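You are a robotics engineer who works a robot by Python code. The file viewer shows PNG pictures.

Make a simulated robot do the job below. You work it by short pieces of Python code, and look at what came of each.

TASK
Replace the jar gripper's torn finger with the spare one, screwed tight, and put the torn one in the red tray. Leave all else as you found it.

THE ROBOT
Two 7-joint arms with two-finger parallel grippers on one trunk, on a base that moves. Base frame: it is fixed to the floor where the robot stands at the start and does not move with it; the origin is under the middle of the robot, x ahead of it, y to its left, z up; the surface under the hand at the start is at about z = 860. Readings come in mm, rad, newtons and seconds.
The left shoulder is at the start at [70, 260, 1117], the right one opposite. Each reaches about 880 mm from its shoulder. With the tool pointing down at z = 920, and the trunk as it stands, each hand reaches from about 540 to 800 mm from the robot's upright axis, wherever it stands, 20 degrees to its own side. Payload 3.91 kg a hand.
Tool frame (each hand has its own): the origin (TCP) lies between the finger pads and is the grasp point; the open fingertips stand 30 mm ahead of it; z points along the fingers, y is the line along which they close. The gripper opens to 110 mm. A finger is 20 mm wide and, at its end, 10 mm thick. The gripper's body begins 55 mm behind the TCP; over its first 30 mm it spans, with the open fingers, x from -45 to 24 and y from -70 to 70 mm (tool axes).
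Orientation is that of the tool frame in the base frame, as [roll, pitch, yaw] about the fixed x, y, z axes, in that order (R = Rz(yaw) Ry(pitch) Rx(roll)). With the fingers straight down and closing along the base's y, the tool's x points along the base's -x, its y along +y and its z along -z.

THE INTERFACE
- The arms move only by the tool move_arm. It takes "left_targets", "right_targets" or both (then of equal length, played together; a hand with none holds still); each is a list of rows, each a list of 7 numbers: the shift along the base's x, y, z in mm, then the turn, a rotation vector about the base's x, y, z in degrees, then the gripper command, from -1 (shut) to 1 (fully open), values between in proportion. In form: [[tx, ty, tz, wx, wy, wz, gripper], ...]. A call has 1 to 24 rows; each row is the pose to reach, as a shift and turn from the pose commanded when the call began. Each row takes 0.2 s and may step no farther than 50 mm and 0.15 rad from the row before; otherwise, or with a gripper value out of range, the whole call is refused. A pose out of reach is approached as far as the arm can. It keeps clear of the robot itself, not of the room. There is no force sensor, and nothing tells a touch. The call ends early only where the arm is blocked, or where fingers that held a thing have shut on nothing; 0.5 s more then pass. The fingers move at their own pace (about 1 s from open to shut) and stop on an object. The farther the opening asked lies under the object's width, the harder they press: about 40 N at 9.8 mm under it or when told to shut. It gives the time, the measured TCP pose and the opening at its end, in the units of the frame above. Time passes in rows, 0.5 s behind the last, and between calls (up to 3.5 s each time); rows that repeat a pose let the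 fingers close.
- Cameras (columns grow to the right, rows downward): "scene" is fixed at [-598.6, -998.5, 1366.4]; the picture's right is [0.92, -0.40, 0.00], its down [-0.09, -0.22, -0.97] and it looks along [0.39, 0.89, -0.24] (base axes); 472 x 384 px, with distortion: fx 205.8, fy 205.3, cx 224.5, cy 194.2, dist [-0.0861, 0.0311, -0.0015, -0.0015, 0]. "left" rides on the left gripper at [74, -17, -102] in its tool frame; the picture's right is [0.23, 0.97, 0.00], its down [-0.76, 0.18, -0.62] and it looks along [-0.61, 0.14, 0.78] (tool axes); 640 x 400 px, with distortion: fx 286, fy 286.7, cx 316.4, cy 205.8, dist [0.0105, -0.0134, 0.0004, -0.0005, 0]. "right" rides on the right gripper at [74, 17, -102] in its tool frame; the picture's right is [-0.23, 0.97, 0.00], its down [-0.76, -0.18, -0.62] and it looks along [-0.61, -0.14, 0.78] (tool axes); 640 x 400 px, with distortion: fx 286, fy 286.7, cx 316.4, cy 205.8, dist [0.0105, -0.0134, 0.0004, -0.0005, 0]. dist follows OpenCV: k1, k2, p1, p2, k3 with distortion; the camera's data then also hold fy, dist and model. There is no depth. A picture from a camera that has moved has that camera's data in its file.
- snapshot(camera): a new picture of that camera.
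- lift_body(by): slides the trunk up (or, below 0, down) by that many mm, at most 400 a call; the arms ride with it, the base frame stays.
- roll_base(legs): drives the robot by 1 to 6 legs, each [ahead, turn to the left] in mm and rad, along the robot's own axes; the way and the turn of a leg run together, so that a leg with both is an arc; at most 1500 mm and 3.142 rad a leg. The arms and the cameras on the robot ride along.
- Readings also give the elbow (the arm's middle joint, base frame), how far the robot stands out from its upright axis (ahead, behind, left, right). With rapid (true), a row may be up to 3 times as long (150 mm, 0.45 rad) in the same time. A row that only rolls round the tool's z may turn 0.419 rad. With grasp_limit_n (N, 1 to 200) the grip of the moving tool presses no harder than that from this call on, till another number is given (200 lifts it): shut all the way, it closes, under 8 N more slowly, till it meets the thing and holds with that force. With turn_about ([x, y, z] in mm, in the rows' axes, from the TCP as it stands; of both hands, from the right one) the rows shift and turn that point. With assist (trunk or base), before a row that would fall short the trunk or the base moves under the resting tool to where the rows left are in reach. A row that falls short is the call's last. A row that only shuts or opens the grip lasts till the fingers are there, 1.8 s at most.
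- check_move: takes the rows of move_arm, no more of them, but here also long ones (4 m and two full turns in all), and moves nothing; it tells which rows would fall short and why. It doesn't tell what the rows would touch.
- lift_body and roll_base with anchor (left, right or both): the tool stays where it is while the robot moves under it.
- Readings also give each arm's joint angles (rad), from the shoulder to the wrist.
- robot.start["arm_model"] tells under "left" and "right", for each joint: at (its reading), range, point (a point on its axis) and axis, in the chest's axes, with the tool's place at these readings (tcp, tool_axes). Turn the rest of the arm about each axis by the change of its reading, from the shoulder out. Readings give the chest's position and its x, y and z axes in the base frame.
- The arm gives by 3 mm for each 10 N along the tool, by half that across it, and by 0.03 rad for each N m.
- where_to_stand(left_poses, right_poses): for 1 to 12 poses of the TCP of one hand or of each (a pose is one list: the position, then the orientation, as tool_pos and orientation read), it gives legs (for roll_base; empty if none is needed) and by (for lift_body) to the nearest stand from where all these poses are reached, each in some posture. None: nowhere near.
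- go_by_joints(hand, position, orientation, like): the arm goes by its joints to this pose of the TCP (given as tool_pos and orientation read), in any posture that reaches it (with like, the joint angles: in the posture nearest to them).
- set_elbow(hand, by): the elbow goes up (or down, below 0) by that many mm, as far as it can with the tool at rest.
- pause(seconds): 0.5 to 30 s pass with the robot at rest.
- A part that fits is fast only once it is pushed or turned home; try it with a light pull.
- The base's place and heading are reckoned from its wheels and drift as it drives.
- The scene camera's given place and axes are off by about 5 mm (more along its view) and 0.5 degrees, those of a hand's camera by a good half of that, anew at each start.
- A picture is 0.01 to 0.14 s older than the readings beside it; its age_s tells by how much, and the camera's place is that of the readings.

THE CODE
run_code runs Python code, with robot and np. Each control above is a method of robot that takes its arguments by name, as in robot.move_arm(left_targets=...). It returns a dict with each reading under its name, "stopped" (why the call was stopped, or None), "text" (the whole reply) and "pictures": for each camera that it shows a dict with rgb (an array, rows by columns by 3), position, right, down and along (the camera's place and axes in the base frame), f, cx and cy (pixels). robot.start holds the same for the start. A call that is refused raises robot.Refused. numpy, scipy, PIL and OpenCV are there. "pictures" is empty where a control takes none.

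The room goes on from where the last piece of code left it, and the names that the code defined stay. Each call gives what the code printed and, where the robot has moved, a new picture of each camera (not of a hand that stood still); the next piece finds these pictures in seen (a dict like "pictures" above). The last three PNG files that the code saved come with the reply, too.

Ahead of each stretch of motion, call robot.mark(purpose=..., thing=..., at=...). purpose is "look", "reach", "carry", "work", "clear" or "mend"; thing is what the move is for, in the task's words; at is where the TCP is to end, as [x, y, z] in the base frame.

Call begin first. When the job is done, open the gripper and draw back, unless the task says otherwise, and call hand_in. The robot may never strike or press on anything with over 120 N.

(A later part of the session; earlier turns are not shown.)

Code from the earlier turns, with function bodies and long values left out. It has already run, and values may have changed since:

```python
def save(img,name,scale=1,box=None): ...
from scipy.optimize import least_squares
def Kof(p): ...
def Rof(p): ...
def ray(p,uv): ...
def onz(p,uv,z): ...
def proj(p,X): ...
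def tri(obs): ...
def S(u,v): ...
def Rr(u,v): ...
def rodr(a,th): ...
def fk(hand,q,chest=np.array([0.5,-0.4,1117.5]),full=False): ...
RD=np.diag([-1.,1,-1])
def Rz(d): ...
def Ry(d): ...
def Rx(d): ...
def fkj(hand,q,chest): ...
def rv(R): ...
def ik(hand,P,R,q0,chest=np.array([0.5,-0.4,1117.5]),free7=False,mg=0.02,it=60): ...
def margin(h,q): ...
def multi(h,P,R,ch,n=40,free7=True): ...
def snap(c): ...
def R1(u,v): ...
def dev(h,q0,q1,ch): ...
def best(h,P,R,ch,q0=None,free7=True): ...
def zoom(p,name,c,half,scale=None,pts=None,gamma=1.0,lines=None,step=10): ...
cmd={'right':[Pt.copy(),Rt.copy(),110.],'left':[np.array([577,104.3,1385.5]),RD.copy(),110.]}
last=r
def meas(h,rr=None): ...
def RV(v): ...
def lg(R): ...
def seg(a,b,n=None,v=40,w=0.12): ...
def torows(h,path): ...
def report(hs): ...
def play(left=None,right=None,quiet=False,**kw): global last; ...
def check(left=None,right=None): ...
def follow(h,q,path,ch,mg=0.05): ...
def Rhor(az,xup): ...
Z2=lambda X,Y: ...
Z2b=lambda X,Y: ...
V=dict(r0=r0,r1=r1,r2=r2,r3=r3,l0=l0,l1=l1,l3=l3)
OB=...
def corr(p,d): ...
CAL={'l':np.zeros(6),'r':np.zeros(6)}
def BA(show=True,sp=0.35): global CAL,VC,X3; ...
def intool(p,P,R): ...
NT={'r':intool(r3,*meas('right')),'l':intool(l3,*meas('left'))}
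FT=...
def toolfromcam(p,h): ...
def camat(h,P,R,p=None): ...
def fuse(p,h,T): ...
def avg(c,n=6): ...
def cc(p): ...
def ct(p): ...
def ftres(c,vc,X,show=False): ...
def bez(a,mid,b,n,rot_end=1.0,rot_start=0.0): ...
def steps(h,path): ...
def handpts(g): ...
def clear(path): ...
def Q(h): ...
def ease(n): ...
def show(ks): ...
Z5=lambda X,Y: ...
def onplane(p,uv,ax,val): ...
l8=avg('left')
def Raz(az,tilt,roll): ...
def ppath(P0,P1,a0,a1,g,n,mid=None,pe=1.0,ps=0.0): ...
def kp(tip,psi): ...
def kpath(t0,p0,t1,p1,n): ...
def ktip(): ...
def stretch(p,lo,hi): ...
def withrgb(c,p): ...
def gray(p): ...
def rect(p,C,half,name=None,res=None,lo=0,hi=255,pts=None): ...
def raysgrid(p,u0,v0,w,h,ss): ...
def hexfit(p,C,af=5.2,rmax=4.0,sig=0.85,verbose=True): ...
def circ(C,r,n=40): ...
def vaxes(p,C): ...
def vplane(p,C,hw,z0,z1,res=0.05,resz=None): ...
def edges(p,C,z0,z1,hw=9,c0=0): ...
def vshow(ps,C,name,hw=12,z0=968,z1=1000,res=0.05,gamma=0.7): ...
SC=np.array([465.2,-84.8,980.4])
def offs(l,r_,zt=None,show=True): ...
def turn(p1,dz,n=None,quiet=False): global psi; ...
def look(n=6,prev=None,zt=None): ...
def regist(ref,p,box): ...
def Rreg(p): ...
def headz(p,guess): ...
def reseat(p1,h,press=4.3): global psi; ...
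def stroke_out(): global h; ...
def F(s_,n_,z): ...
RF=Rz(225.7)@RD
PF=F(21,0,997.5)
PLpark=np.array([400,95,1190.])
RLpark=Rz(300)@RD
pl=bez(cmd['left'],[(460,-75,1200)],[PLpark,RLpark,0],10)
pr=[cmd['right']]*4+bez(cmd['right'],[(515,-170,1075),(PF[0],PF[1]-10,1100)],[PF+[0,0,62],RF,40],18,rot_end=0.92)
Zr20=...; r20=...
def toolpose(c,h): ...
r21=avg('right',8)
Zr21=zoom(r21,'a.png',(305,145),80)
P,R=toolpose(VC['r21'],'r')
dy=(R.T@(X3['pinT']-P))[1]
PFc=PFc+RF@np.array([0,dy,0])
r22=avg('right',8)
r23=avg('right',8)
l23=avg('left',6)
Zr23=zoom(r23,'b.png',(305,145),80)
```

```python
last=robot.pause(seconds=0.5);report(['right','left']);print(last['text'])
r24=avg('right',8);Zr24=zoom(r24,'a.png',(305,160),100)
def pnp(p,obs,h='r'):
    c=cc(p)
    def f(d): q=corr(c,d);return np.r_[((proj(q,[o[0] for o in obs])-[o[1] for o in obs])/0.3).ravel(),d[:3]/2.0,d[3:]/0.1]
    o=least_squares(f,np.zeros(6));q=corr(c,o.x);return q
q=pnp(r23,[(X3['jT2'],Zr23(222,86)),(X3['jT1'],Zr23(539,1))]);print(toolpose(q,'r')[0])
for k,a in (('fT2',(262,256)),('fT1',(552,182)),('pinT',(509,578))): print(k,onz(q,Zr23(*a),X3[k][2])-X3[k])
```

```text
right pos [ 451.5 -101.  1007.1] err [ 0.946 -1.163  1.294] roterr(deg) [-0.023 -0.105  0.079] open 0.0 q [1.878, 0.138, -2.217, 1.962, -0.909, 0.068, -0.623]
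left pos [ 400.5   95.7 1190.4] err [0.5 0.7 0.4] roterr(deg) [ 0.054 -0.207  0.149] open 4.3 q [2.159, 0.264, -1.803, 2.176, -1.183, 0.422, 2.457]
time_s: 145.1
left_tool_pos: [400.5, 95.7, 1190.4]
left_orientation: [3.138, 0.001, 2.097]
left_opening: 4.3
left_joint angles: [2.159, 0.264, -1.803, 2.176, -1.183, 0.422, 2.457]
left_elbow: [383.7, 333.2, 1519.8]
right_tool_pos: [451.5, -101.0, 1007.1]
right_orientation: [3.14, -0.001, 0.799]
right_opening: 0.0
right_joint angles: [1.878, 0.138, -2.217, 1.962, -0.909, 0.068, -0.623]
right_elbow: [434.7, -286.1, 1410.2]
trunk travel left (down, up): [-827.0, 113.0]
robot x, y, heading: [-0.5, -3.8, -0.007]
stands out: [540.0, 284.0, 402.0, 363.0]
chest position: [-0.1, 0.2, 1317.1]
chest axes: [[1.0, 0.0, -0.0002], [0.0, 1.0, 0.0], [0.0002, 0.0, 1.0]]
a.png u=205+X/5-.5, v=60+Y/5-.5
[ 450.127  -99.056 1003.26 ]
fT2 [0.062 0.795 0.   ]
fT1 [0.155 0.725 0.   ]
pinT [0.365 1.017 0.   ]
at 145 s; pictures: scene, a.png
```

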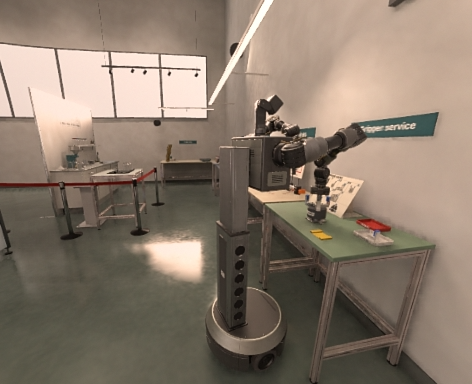

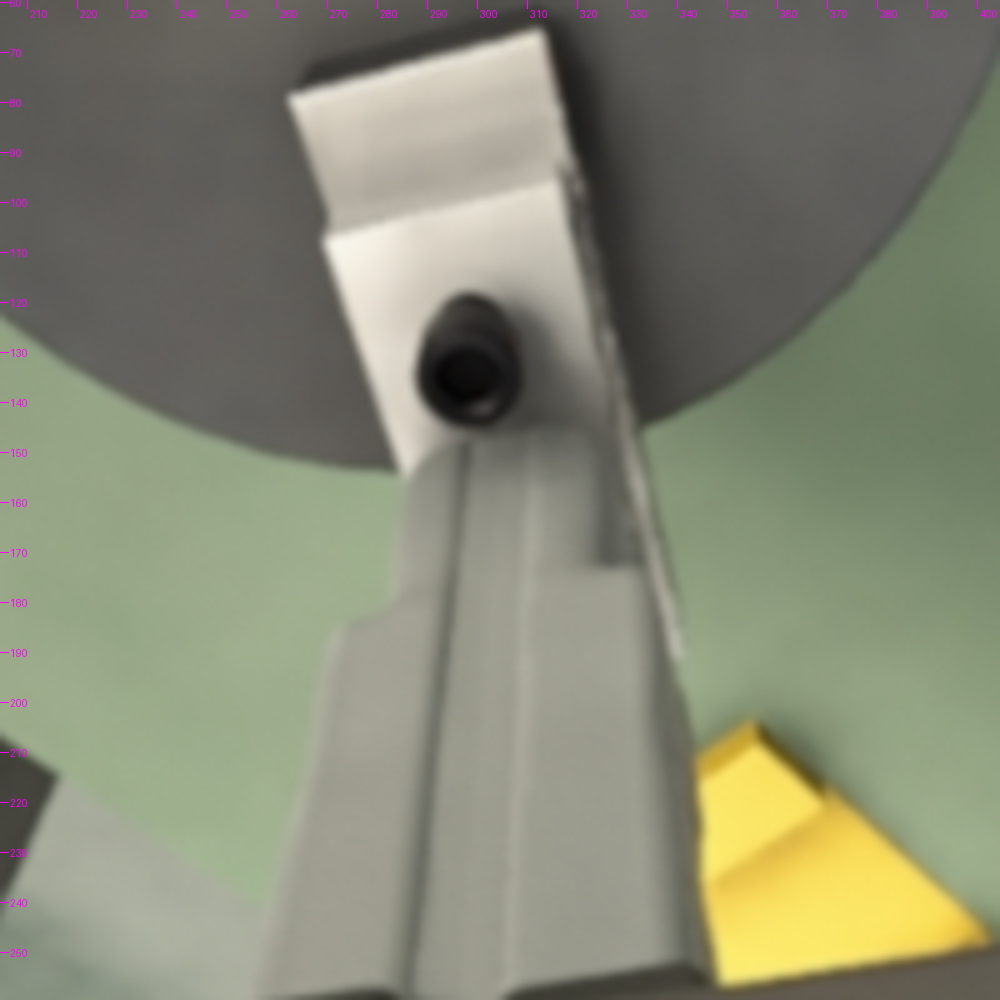

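```python
q=pnp(r24,[(X3['jT2'],Zr24(286,95)),(X3['jT1'],Zr24(546,26))]);print(toolpose(q,'r')[0])
print('head in tool',[onz(ct(r24),Zr24(468,376),z) for z in (19,20,21)], onz(ct(r21),Zr21(438,472),11.3))
PS=cmd['right'][0]+RF@np.array([16.5,-0.2,0]);P0_=cmd['right'][0].copy()
robot.mark(purpose="mend",thing="torn finger's screw",at=PS.tolist())
play(right=[[P0_,RF,24]]+seg([P0_,RF,24],[PS,RF,24],n=3))
r25=avg('right',8);Zr25=zoom(r25,'a.png',(305,150),60)
```

```text
[ 450.573  -99.085 1005.061]
head in tool [array([20.645,  0.077, 19.   ]), array([20.217, -0.096, 20.   ]), array([19.79 , -0.269, 21.   ])] [20.329  0.143 11.3  ]
right pos [ 462.8  -87.9 1005. ] err [ 0.866 -0.011 -0.806] roterr(deg) [-0.023 -0.105  0.079] open 23.9 q [1.869, 0.11, -2.21, 1.899, -0.913, 0.101, -0.644]
t 146.8 chest [-0.1, 0.2, 1317.1]
a.png u=245+X/8-.5, v=90+Y/8-.5
at 147 s; pictures: scene, right, a.png
```

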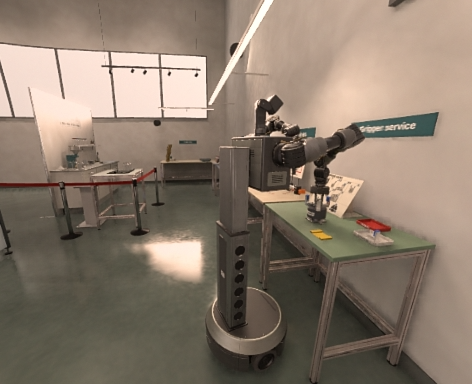

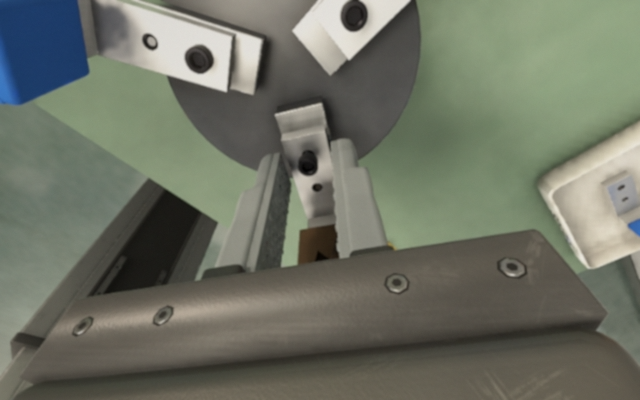

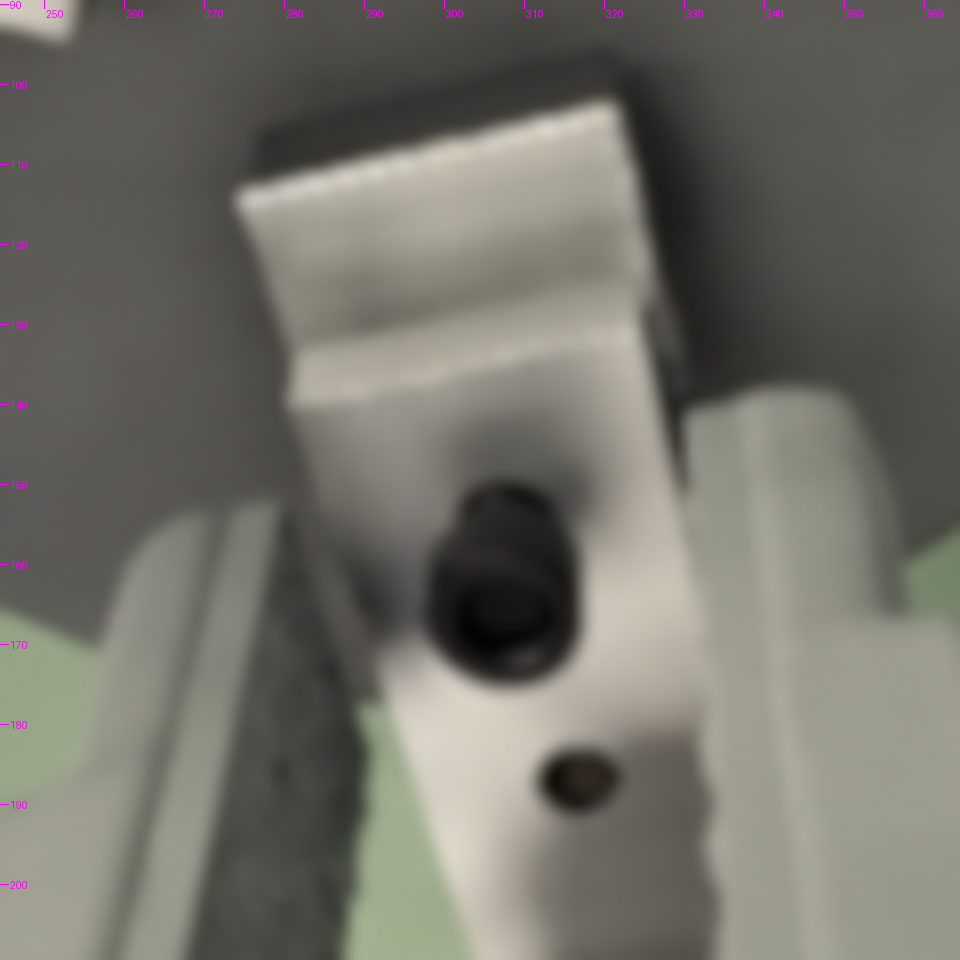

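```python
print(onz(ct(r25),Zr25(503,612),19.5))
robot.mark(purpose="carry",thing="torn finger's screw",at=(PS+[0,0,3]).tolist())
play(right=[[PS,RF,0]])
r26=avg('right',6)
play(right=[[PS+[0,0,z],RF,0] for z in (1.5,3)])
r27=avg('right',6);Zr26=zoom(r26,'a.png',(305,140),45);Zr27=zoom(r27,'b.png',(305,140),45)
print(regist(r26,r27,(268,92,330,122)),regist(r26,r27,(298,155,316,178)))
```

```text
[ 4.024  0.059 19.5  ]
right pos [ 463.   -87.9 1004.8] err [ 1.066 -0.011 -1.006] roterr(deg) [-0.023 -0.105  0.079] open 8.6 q [1.869, 0.11, -2.21, 1.897, -0.913, 0.101, -0.646]
t 148.0 chest [-0.0, 0.2, 1317.1]
right pos [ 461.1  -87.8 1008.3] err [-0.834  0.089 -0.506] roterr(deg) [-0.023 -0.105  0.079] open 8.6 q [1.876, 0.112, -2.206, 1.904, -0.916, 0.105, -0.642]
t 148.9 chest [-0.1, 0.2, 1317.1]
a.png u=260+X/11-.5, v=95+Y/11-.5
b.png u=260+X/11-.5, v=95+Y/11-.5
[ 0.377 -4.297] [-0.077 -0.164]
at 149 s; pictures: scene, right, a.png, b.png
```

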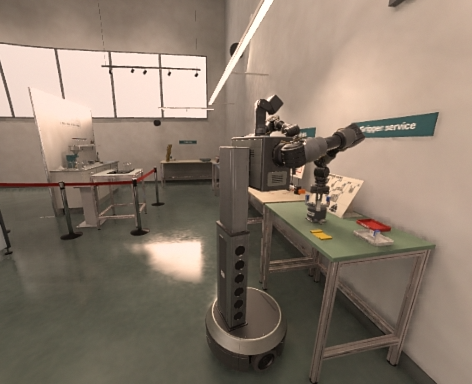

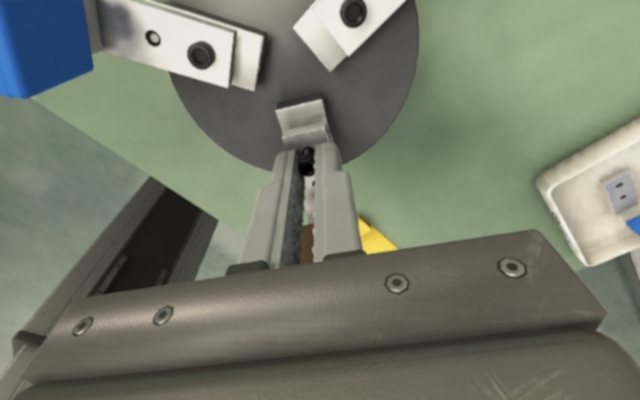

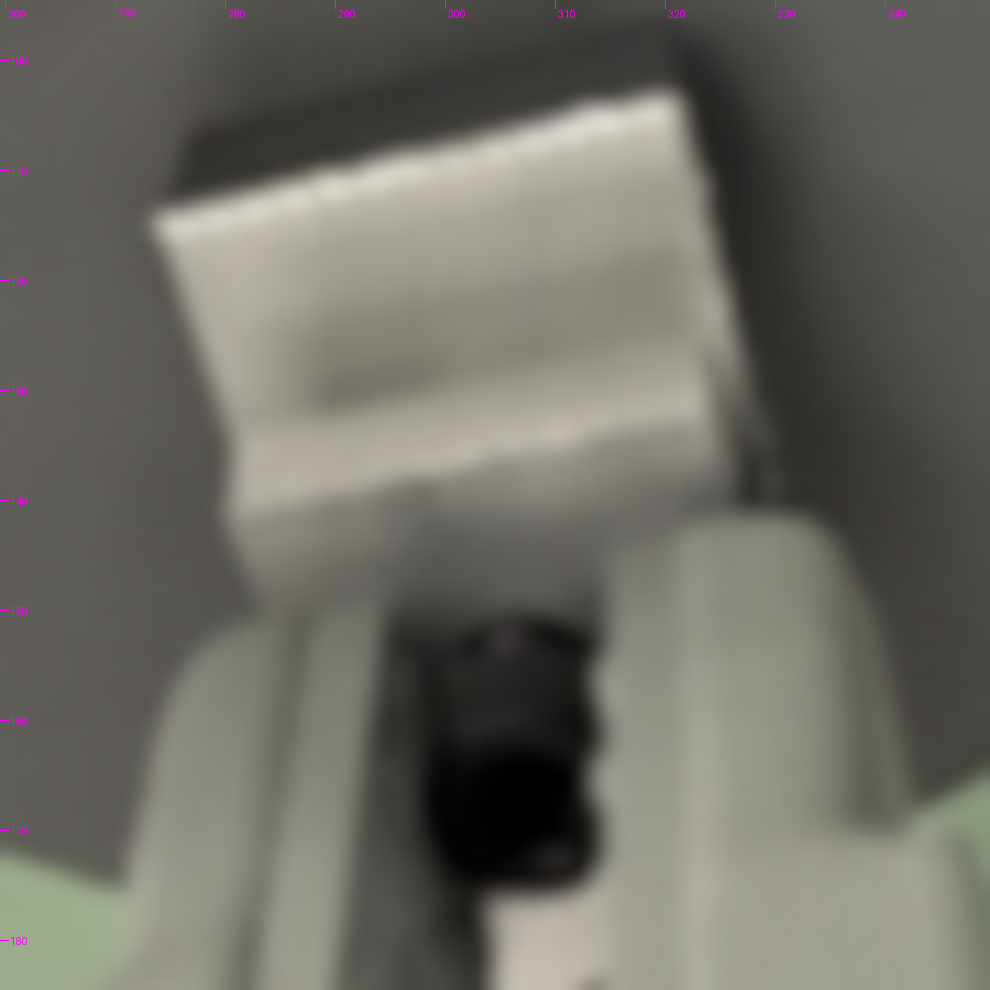

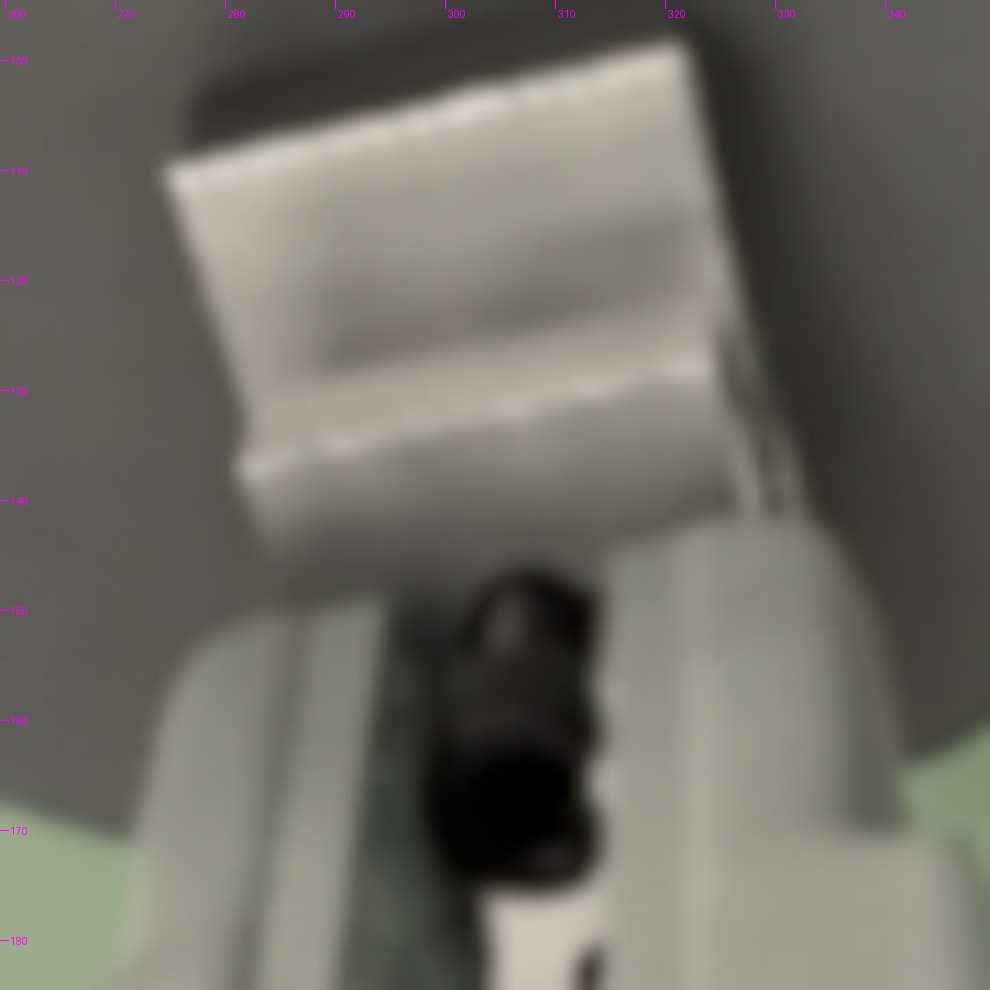

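```python
robot.mark(purpose="carry",thing="torn finger's screw",at=(PS+[0,0,18]).tolist())
play(right=[[PS+[0,0,z],RF,0] for z in (6,9,13,18)])
r28=avg('right',8);l28=avg('left',12);Zr28=zoom(r28,'a.png',(305,140),45)
vshow([cc(l23),cc(l28)],SC,'b.png',hw=25,z0=955,z1=1025,res=0.08)
for p,uv in ((VC['r20'],(588,146)),(VC['r20'],(592.5,157))): print(onz(p,uv,871))
Zc=zoom(l8,'c.png',(590,45),40)
```

```text
right pos [ 461.5  -88.2 1023.7] err [-0.434 -0.311 -0.106] roterr(deg) [-0.023 -0.105  0.079] open 8.6 q [1.906, 0.12, -2.189, 1.916, -0.929, 0.133, -0.637]
t 149.9 chest [-0.2, 0.1, 1317.1]
a.png u=260+X/11-.5, v=95+Y/11-.5
[ 555.572 -393.331  871.   ]
[ 551.229 -411.795  871.   ]
c.png u=550+X/12-.5, v=5+Y/12-.5
at 150 s; pictures: scene, right, a.png, b.png, c.png
```

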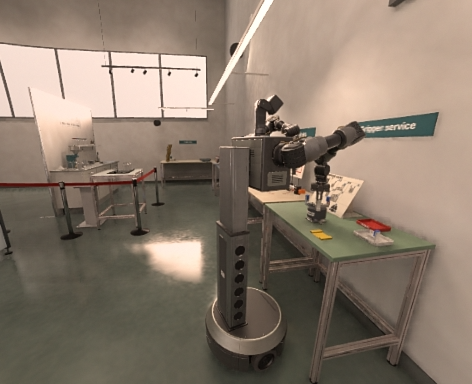

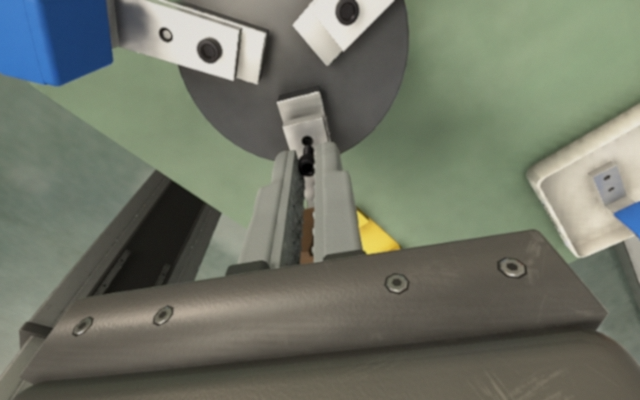

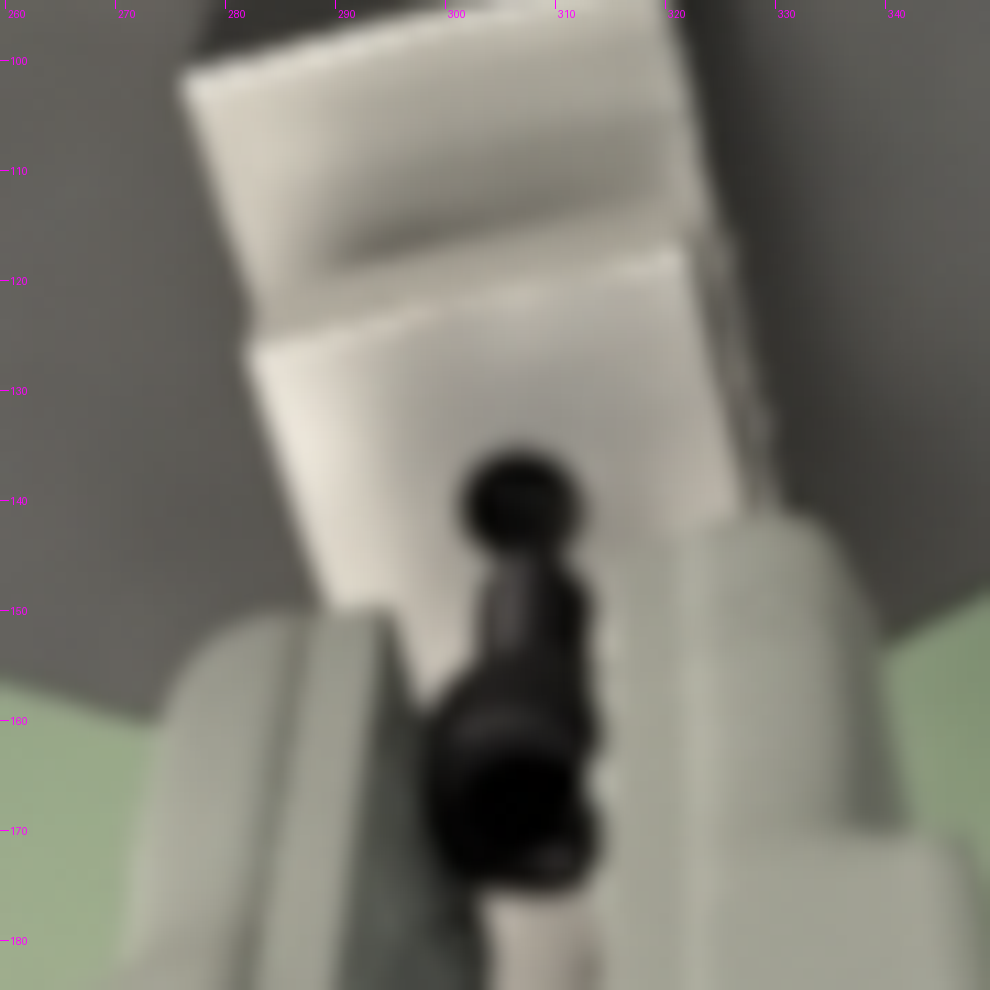

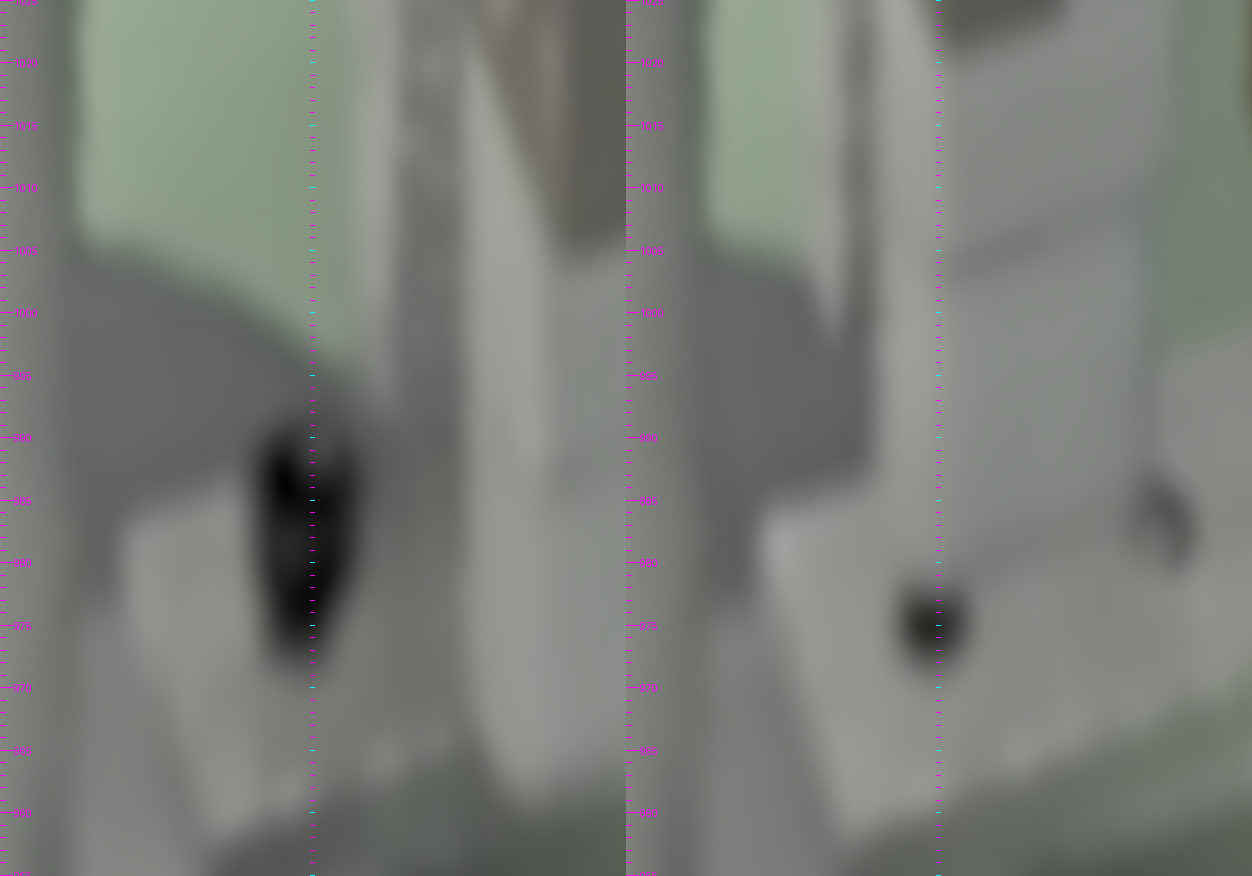

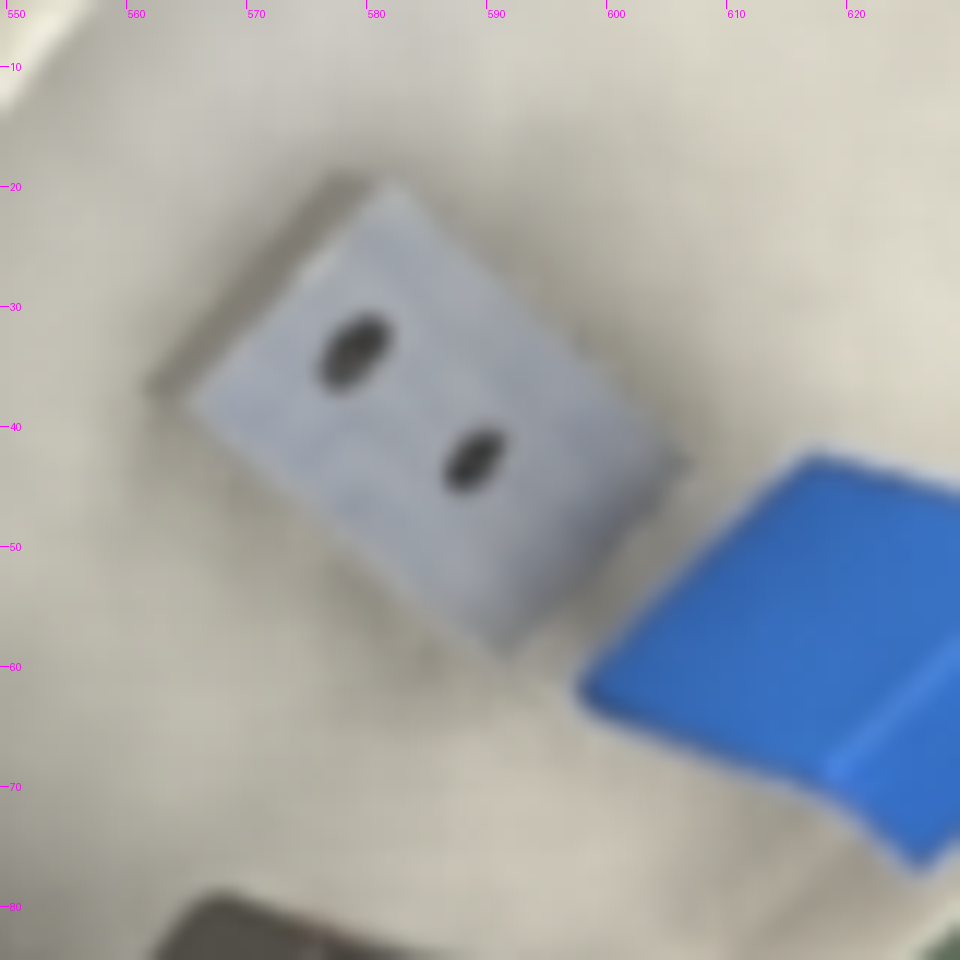

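```python
def blob(p,uv,rad=5,it=4):
    g=(gray(p)/255)**2.2;uv=np.array(uv,float)
    for k in range(it):
        u0,v0=np.round(uv).astype(int);R_=int(rad+3);U,Vv=np.meshgrid(np.arange(u0-R_,u0+R_+1),np.arange(v0-R_,v0+R_+1));I=g[np.clip(Vv,0,399),np.clip(U,0,639)]
        d=np.hypot(U-uv[0],Vv-uv[1]);ring=(d>rad)&(d<rad+2);A=np.c_[np.ones(ring.sum()),U[ring]-u0,Vv[ring]-v0];c=np.linalg.lstsq(A,I[ring],rcond=None)[0]
        bg=c[0]+c[1]*(U-u0)+c[2]*(Vv-v0);w=np.clip(1-I/bg-0.2,0,0.5)*(d<=rad);uv=np.array([(U*w).sum(),(Vv*w).sum()])/w.sum()
    return tuple(uv)
OB['sph'].update(l8=Zc(356,352));OB['spp']=dict(l8=Zc(475,461),r1=R1(1063,462))
for k,X in (('sph',(555,-393,871.5)),('spp',(550.5,-412,871.5))):
    for v in ('r20','l3','r0'): OB[k][v]=blob(V[v],proj(VC[v],X)[0],3 if v=='l3' else 4.5)
BA(False);show('sph spp')
href=blob(r28,(306.9,140),5.5,1);print(href,onz(ct(r28),(306.9,140.3),48.2))
d=X3['spp']-X3['sph'];psiS=np.degrees(np.arctan2(d[1],d[0]))%360;print(psiS,np.linalg.norm(d))
RS=Rz(psiS)@RD;Ph=X3['sph']-RS@np.array([3.7,0,62.])
pr=bez(cmd['right'],[PS+[0,0,130],(520,-230,1130),Ph+[0,10,130]],[Ph,RS,0],20);print(steps('right',pr),[ (p[0].round()) for p in pr[:9]])
if 'every row' in check(right=pr): pass
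```

```text
{'l': array([-0.388, -1.067,  2.868,  0.258, -0.212,  0.018]), 'r': array([ 4.008, -0.538,  3.055, -0.093,  0.204,  0.023])} 
sd [0.244 0.367 0.55  0.074 0.073 0.077 0.196 0.349 0.51  0.077 0.065 0.063] cost 97.87922237978702
sph [ 553.9 -390.8  872.7] {'r1': [-0.3, 0.3], 'r2': [0.1, -0.0], 'l8': [-0.3, 0.1], 'r20': [-0.0, 0.1], 'l3': [0.3, 0.0], 'r0': [0.1, 0.2]}
spp [ 549.2 -410.9  872. ] {'l8': [-0.1, -0.2], 'r1': [-0.1, 0.2], 'r20': [-0.2, 0.1], 'l3': [-0.1, 0.2], 'r0': [0.0, 0.1]}
(np.float64(306.90919666964425), np.float64(140.2340768173379)) [ 3.913 -1.039 48.2  ]
256.88792254573684 20.63596509108852
(np.float64(28.4), np.float64(0.031)) [array([ 462.,  -89., 1039.]), array([ 464.,  -93., 1055.]), array([ 467., -100., 1069.]), array([ 471., -110., 1081.]), array([ 476., -124., 1091.]), array([ 482., -141., 1098.]), array([ 489., -162., 1102.]), array([ 496., -184., 1103.]), array([ 504., -209., 1101.])]
every row is in reach
at 150 s; pictures: scene
```

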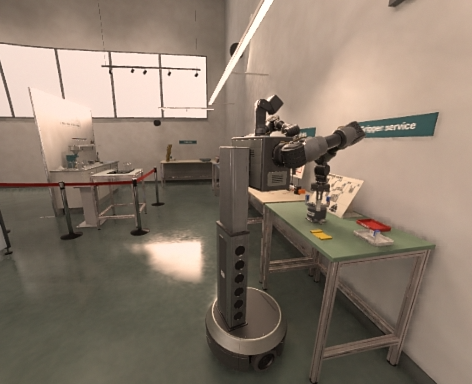

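```python
Ph=X3['sph']-RS@np.array([3.7,0,56.])
pr=bez(cmd['right'],[PS+[0,0,130],(520,-230,1130),Ph+[0,10,130]],[Ph,RS,0],20)
robot.mark(purpose="carry",thing="screw to the spare finger",at=Ph.tolist())
play(right=pr)
r29=avg('right',8);Zr29=zoom(r29,'a.png',(305,140),45)
```

```text
right pos [ 553.5 -394.4  927.6] err [ 0.483 -0.002 -1.085] roterr(deg) [-0.257 -0.093 -0.054] open 8.6 q [1.627, 0.714, -2.18, 1.447, -1.005, 0.106, -2.161]
t 154.4 chest [0.2, 0.3, 1316.5]
a.png u=260+X/11-.5, v=95+Y/11-.5
at 154 s; pictures: scene, right, a.png
```

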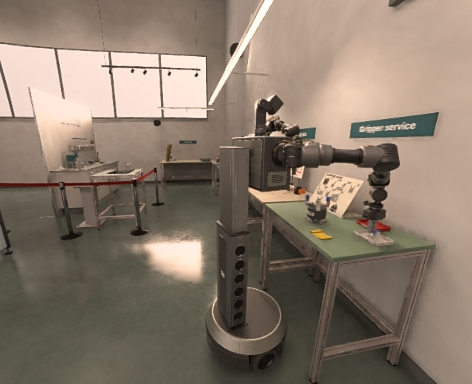

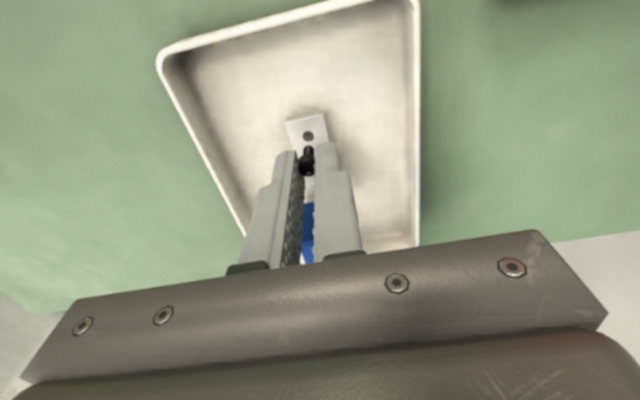

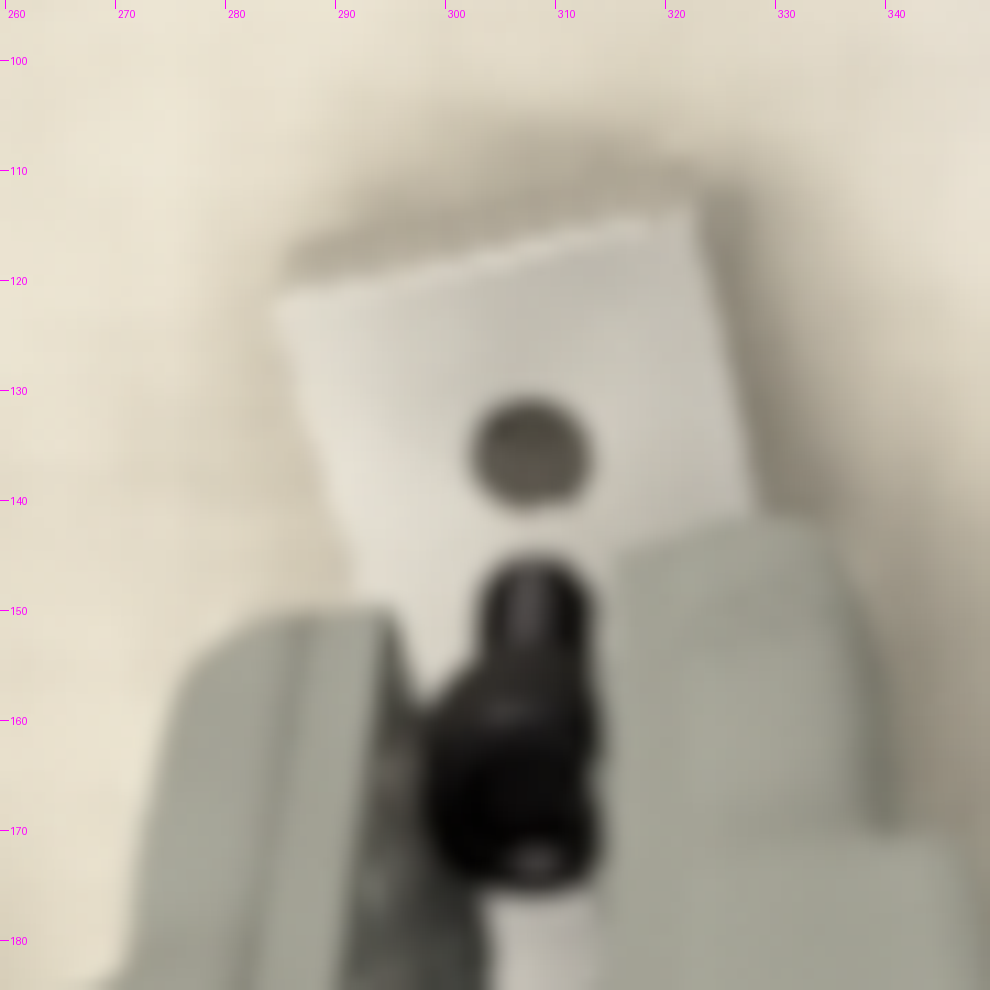

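```python
C=ct(r29);hb=blob(r29,(307.8,135.7),6.0,2);print(hb)
V['r29']=r29;OB['sph']['r29']=Zr29(531,454)
print('tip',[onz(C,(308.2,149.6),z) for z in (36,37.5,39)],'head',onz(C,Zr29(512,803),19.5))
for z in (54,55,56,57):
    a,b=onz(C,Zr29(268,300),z),onz(C,Zr29(695,208),z);print(z,onz(C,Zr29(531,454),z),a,b,np.linalg.norm(a-b))
a,b=onz(C,Zr28(239,348),48.2),onz(C,Zr28(685,247),48.2);print(np.linalg.norm(a-b),r29['T'][0])
print('dia',np.linalg.norm(onz(C,Zr29(471,456),55.5)-onz(C,Zr29(593,456),55.5)),np.linalg.norm(onz(C,Zr29(478,615),37)-onz(C,Zr29(594,615),37)))
```

```text
(np.float64(307.7707513377106), np.float64(135.83022198613247))
tip [array([ 4.26 ,  0.117, 36.   ]), array([ 3.514, -0.112, 37.5  ]), array([ 2.767, -0.34 , 39.   ])] head [ 3.49  -0.717 19.5  ]
54 [ 3.857 -0.709 54.   ] [ 14.927 -11.621  54.   ] [14.643 10.44  54.   ] 22.062914934115877
55 [ 3.415 -0.848 55.   ] [ 14.558 -11.832  55.   ] [14.271 10.372 55.   ] 22.20648145575458
56 [ 2.974 -0.988 56.   ] [ 14.188 -12.043  56.   ] [13.9   10.305 56.   ] 22.35004797739328
57 [ 2.532 -1.128 57.   ] [ 13.818 -12.254  57.   ] [13.528 10.238 57.   ] 22.49361449903198
22.465470225147243 [ 553.546 -394.426  927.72 ]
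dia 6.440432620899302 5.581969996996034
at 154 s; pictures: none, as the robot has not moved
```

```python
def tmove(d,g=None,n=None,h='right',quiet=False):
    P,R,g0=cmd[h];return play(**{h:seg(cmd[h],[P+R@np.array(d,float),R,g0 if g is None else g],n=n)},quiet=quiet)
robot.mark(purpose="carry",thing="screw to the spare finger",at=(Ph-[0,0,25]).tolist())
tmove([-0.2,-0.8,14.5],n=3)
r30=avg('right',8);Zr30=zoom(r30,'a.png',(305,140),30,pts=proj(C,[[3.5,-0.1,40.8]]),lines=[proj(C,circ([3.5,-0.1,40.8],3.2))])
```

```text
right pos [ 553.6 -394.3  913. ] err [ 1.407  0.111 -1.185] roterr(deg) [-0.283 -0.204 -0.054] open 8.6 q [1.595, 0.707, -2.183, 1.424, -0.981, 0.098, -2.169]
t 155.2 chest [0.1, -0.0, 1316.4]
a.png u=275+X/16-.5, v=110+Y/16-.5
at 155 s; pictures: scene, right, a.png
```

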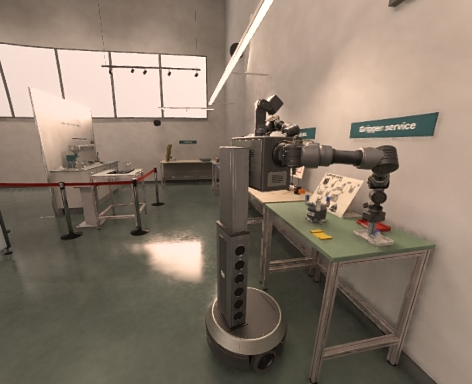

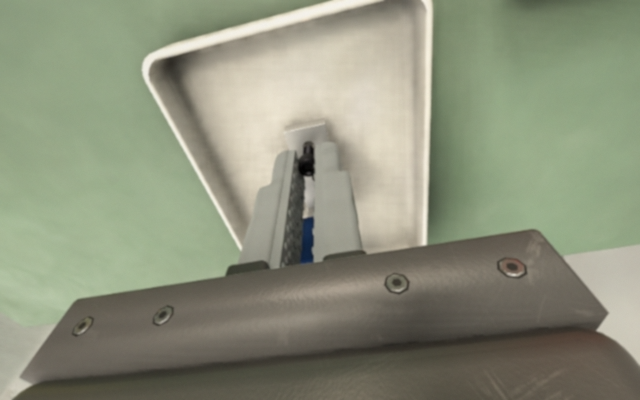

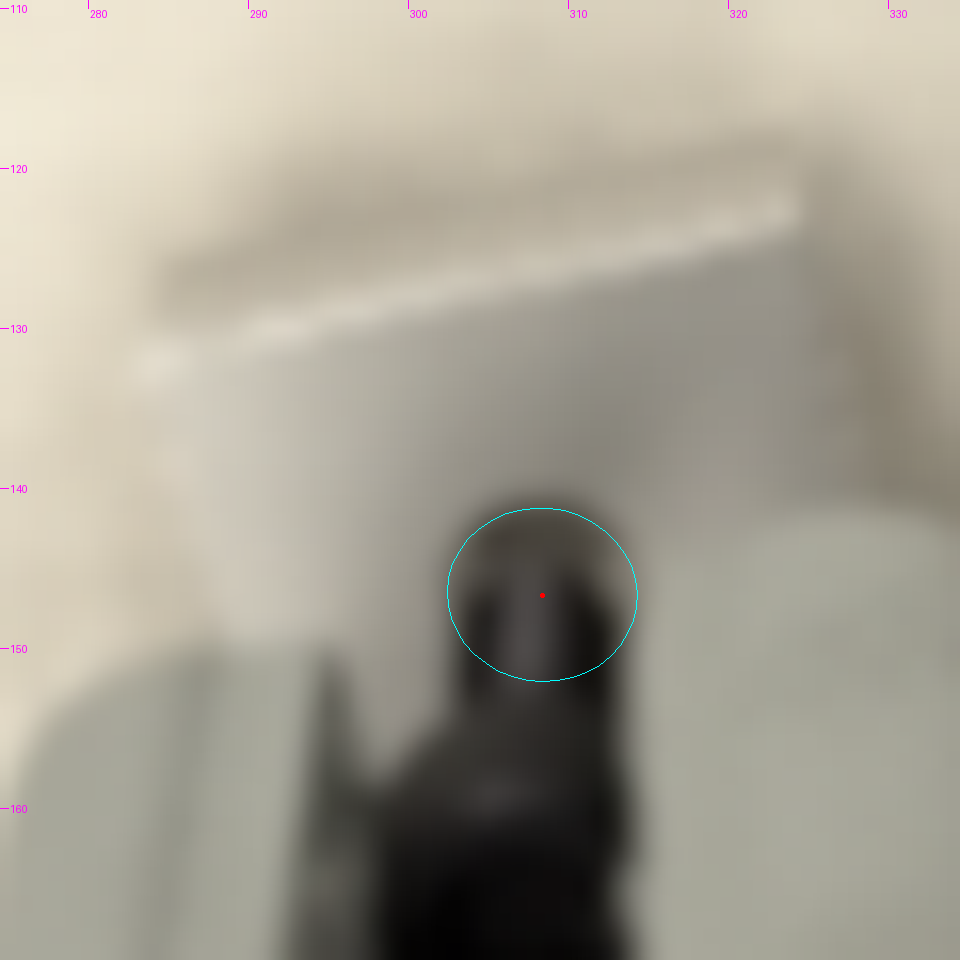

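```python
tmove([0.2,0,6.3],n=4)
r31=avg('right',8);Zr31=zoom(r31,'a.png',(305,140),30,pts=proj(C,[[14.7,-11.1,34.5],[14.5,11.1,34.5],[14.7,-11.1,37.5],[14.5,11.1,37.5]]),lines=[proj(C,circ([3.5,-0.1,34.5],3.2))])
print(r30['T'][0],r31['T'][0],regist(r30,r31,(298,155,316,178)))
```

```text
right pos [ 551.9 -394.7  907.6] err [-0.338 -0.484 -0.285] roterr(deg) [-0.283 -0.204 -0.054] open 8.6 q [1.583, 0.703, -2.183, 1.415, -0.972, 0.094, -2.171]
t 156.3 chest [-0.0, 0.1, 1316.4]
a.png u=275+X/16-.5, v=110+Y/16-.5
[ 553.082 -395.597  912.872] [ 552.267 -395.136  907.637] [-0.108 -0.218]
at 156 s; pictures: scene, right, a.png
```

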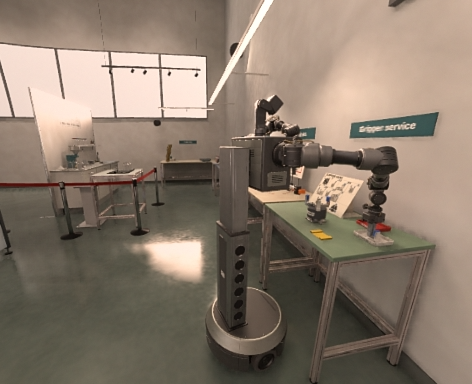

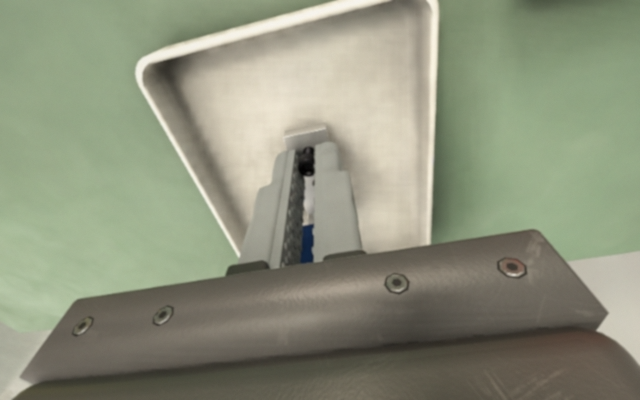

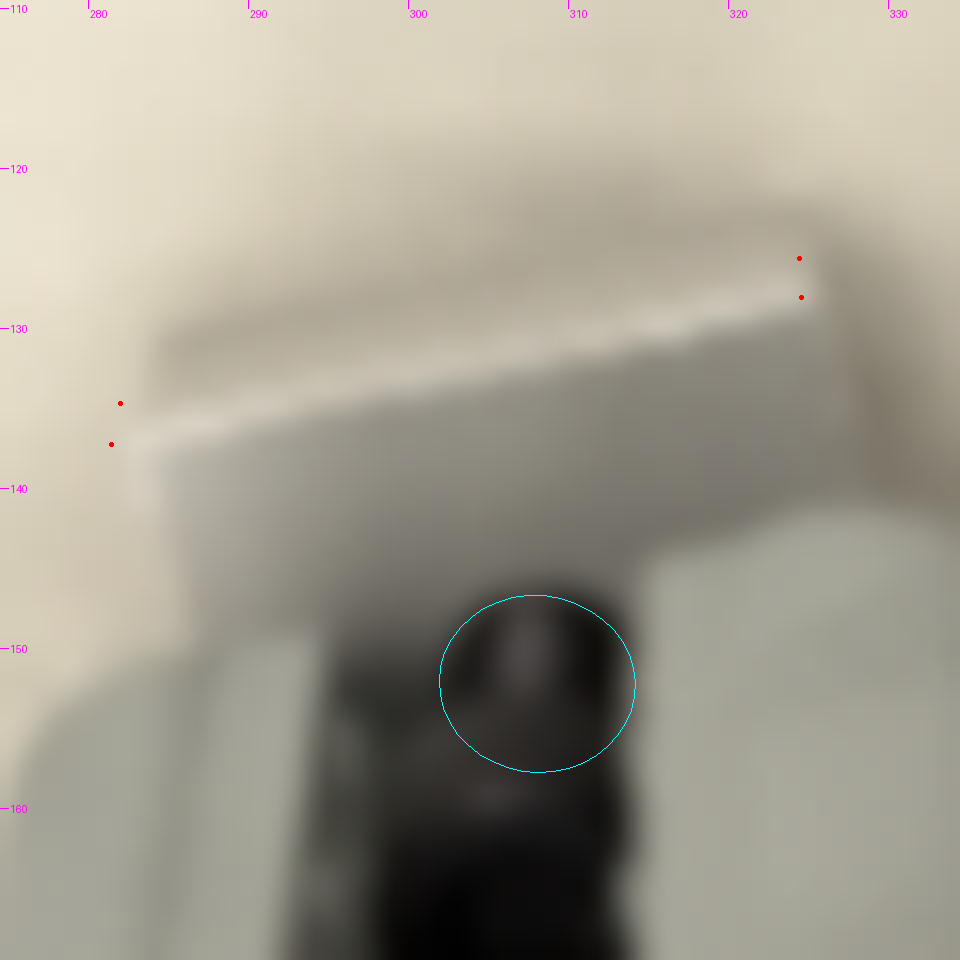

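```python
tmove([0.1,0.2,4.0],n=3)
r32=avg('right',8);Zr32=zoom(r32,'a.png',(305,140),30,pts=proj(C,[[14.7,-11.1,31],[14.5,11.1,31],[14.7,-11.1,37.5],[14.5,11.1,37.5]]),lines=[proj(C,circ([3.5,-0.1,31],3.2))])
print(r32['T'][0],regist(r30,r32,(298,157,316,178)))
```

```text
right pos [ 552.5 -393.6  903.7] err [ 0.044  0.564 -0.185] roterr(deg) [-0.171 -0.23  -0.054] open 8.6 q [1.574, 0.7, -2.185, 1.403, -0.965, 0.094, -2.176]
t 157.2 chest [-0.1, -0.0, 1316.4]
a.png u=275+X/16-.5, v=110+Y/16-.5
[ 552.838 -394.562  904.129] [-0.052 -0.064]
at 157 s; pictures: scene, right, a.png
```

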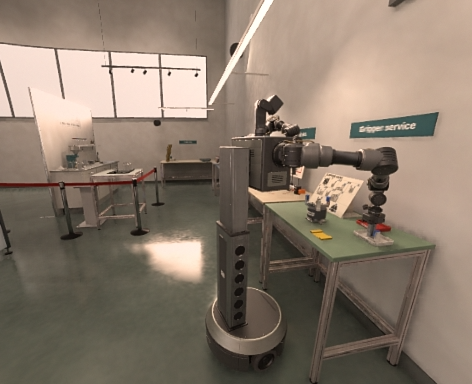

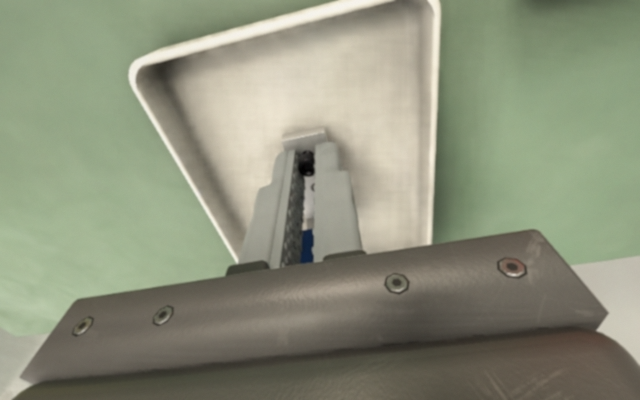

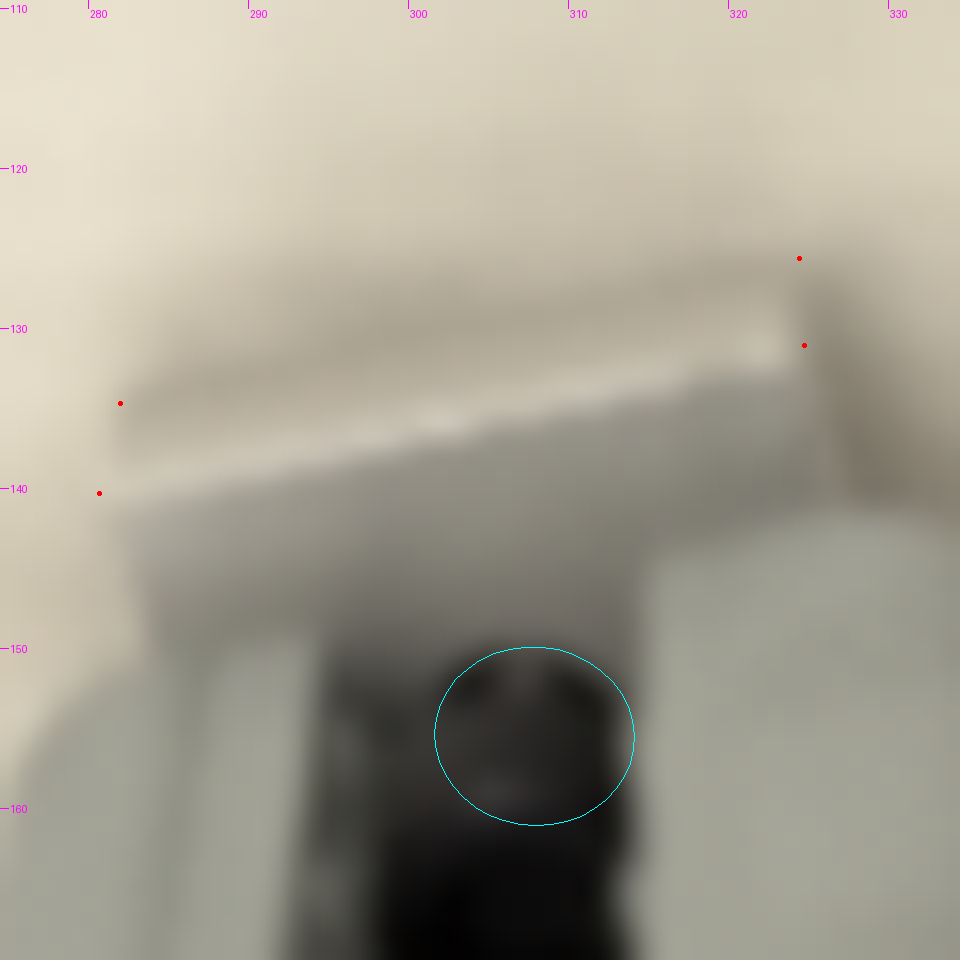

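```python
P0_=cmd['right'][0].copy();Pscrew_sp=P0_.copy()
robot.mark(purpose="clear",thing="screw",at=(P0_+[0,0,70]).tolist())
play(right=[[P0_,RS,24]]+seg([P0_,RS,24],[P0_+[0,0,70],RS,42],n=4))
r33=avg('right',8);Zr33=zoom(r33,'a.png',(310,140),70)
```

```text
right pos [ 553.  -394.2  972.9] err [ 0.544 -0.036 -0.985] roterr(deg) [-0.171 -0.23  -0.054] open 41.7 q [1.716, 0.745, -2.155, 1.511, -1.091, 0.131, -2.143]
t 158.9 chest [-0.2, -0.0, 1316.4]
a.png u=240+X/7-.5, v=70+Y/7-.5
at 159 s; pictures: scene, right, a.png
```

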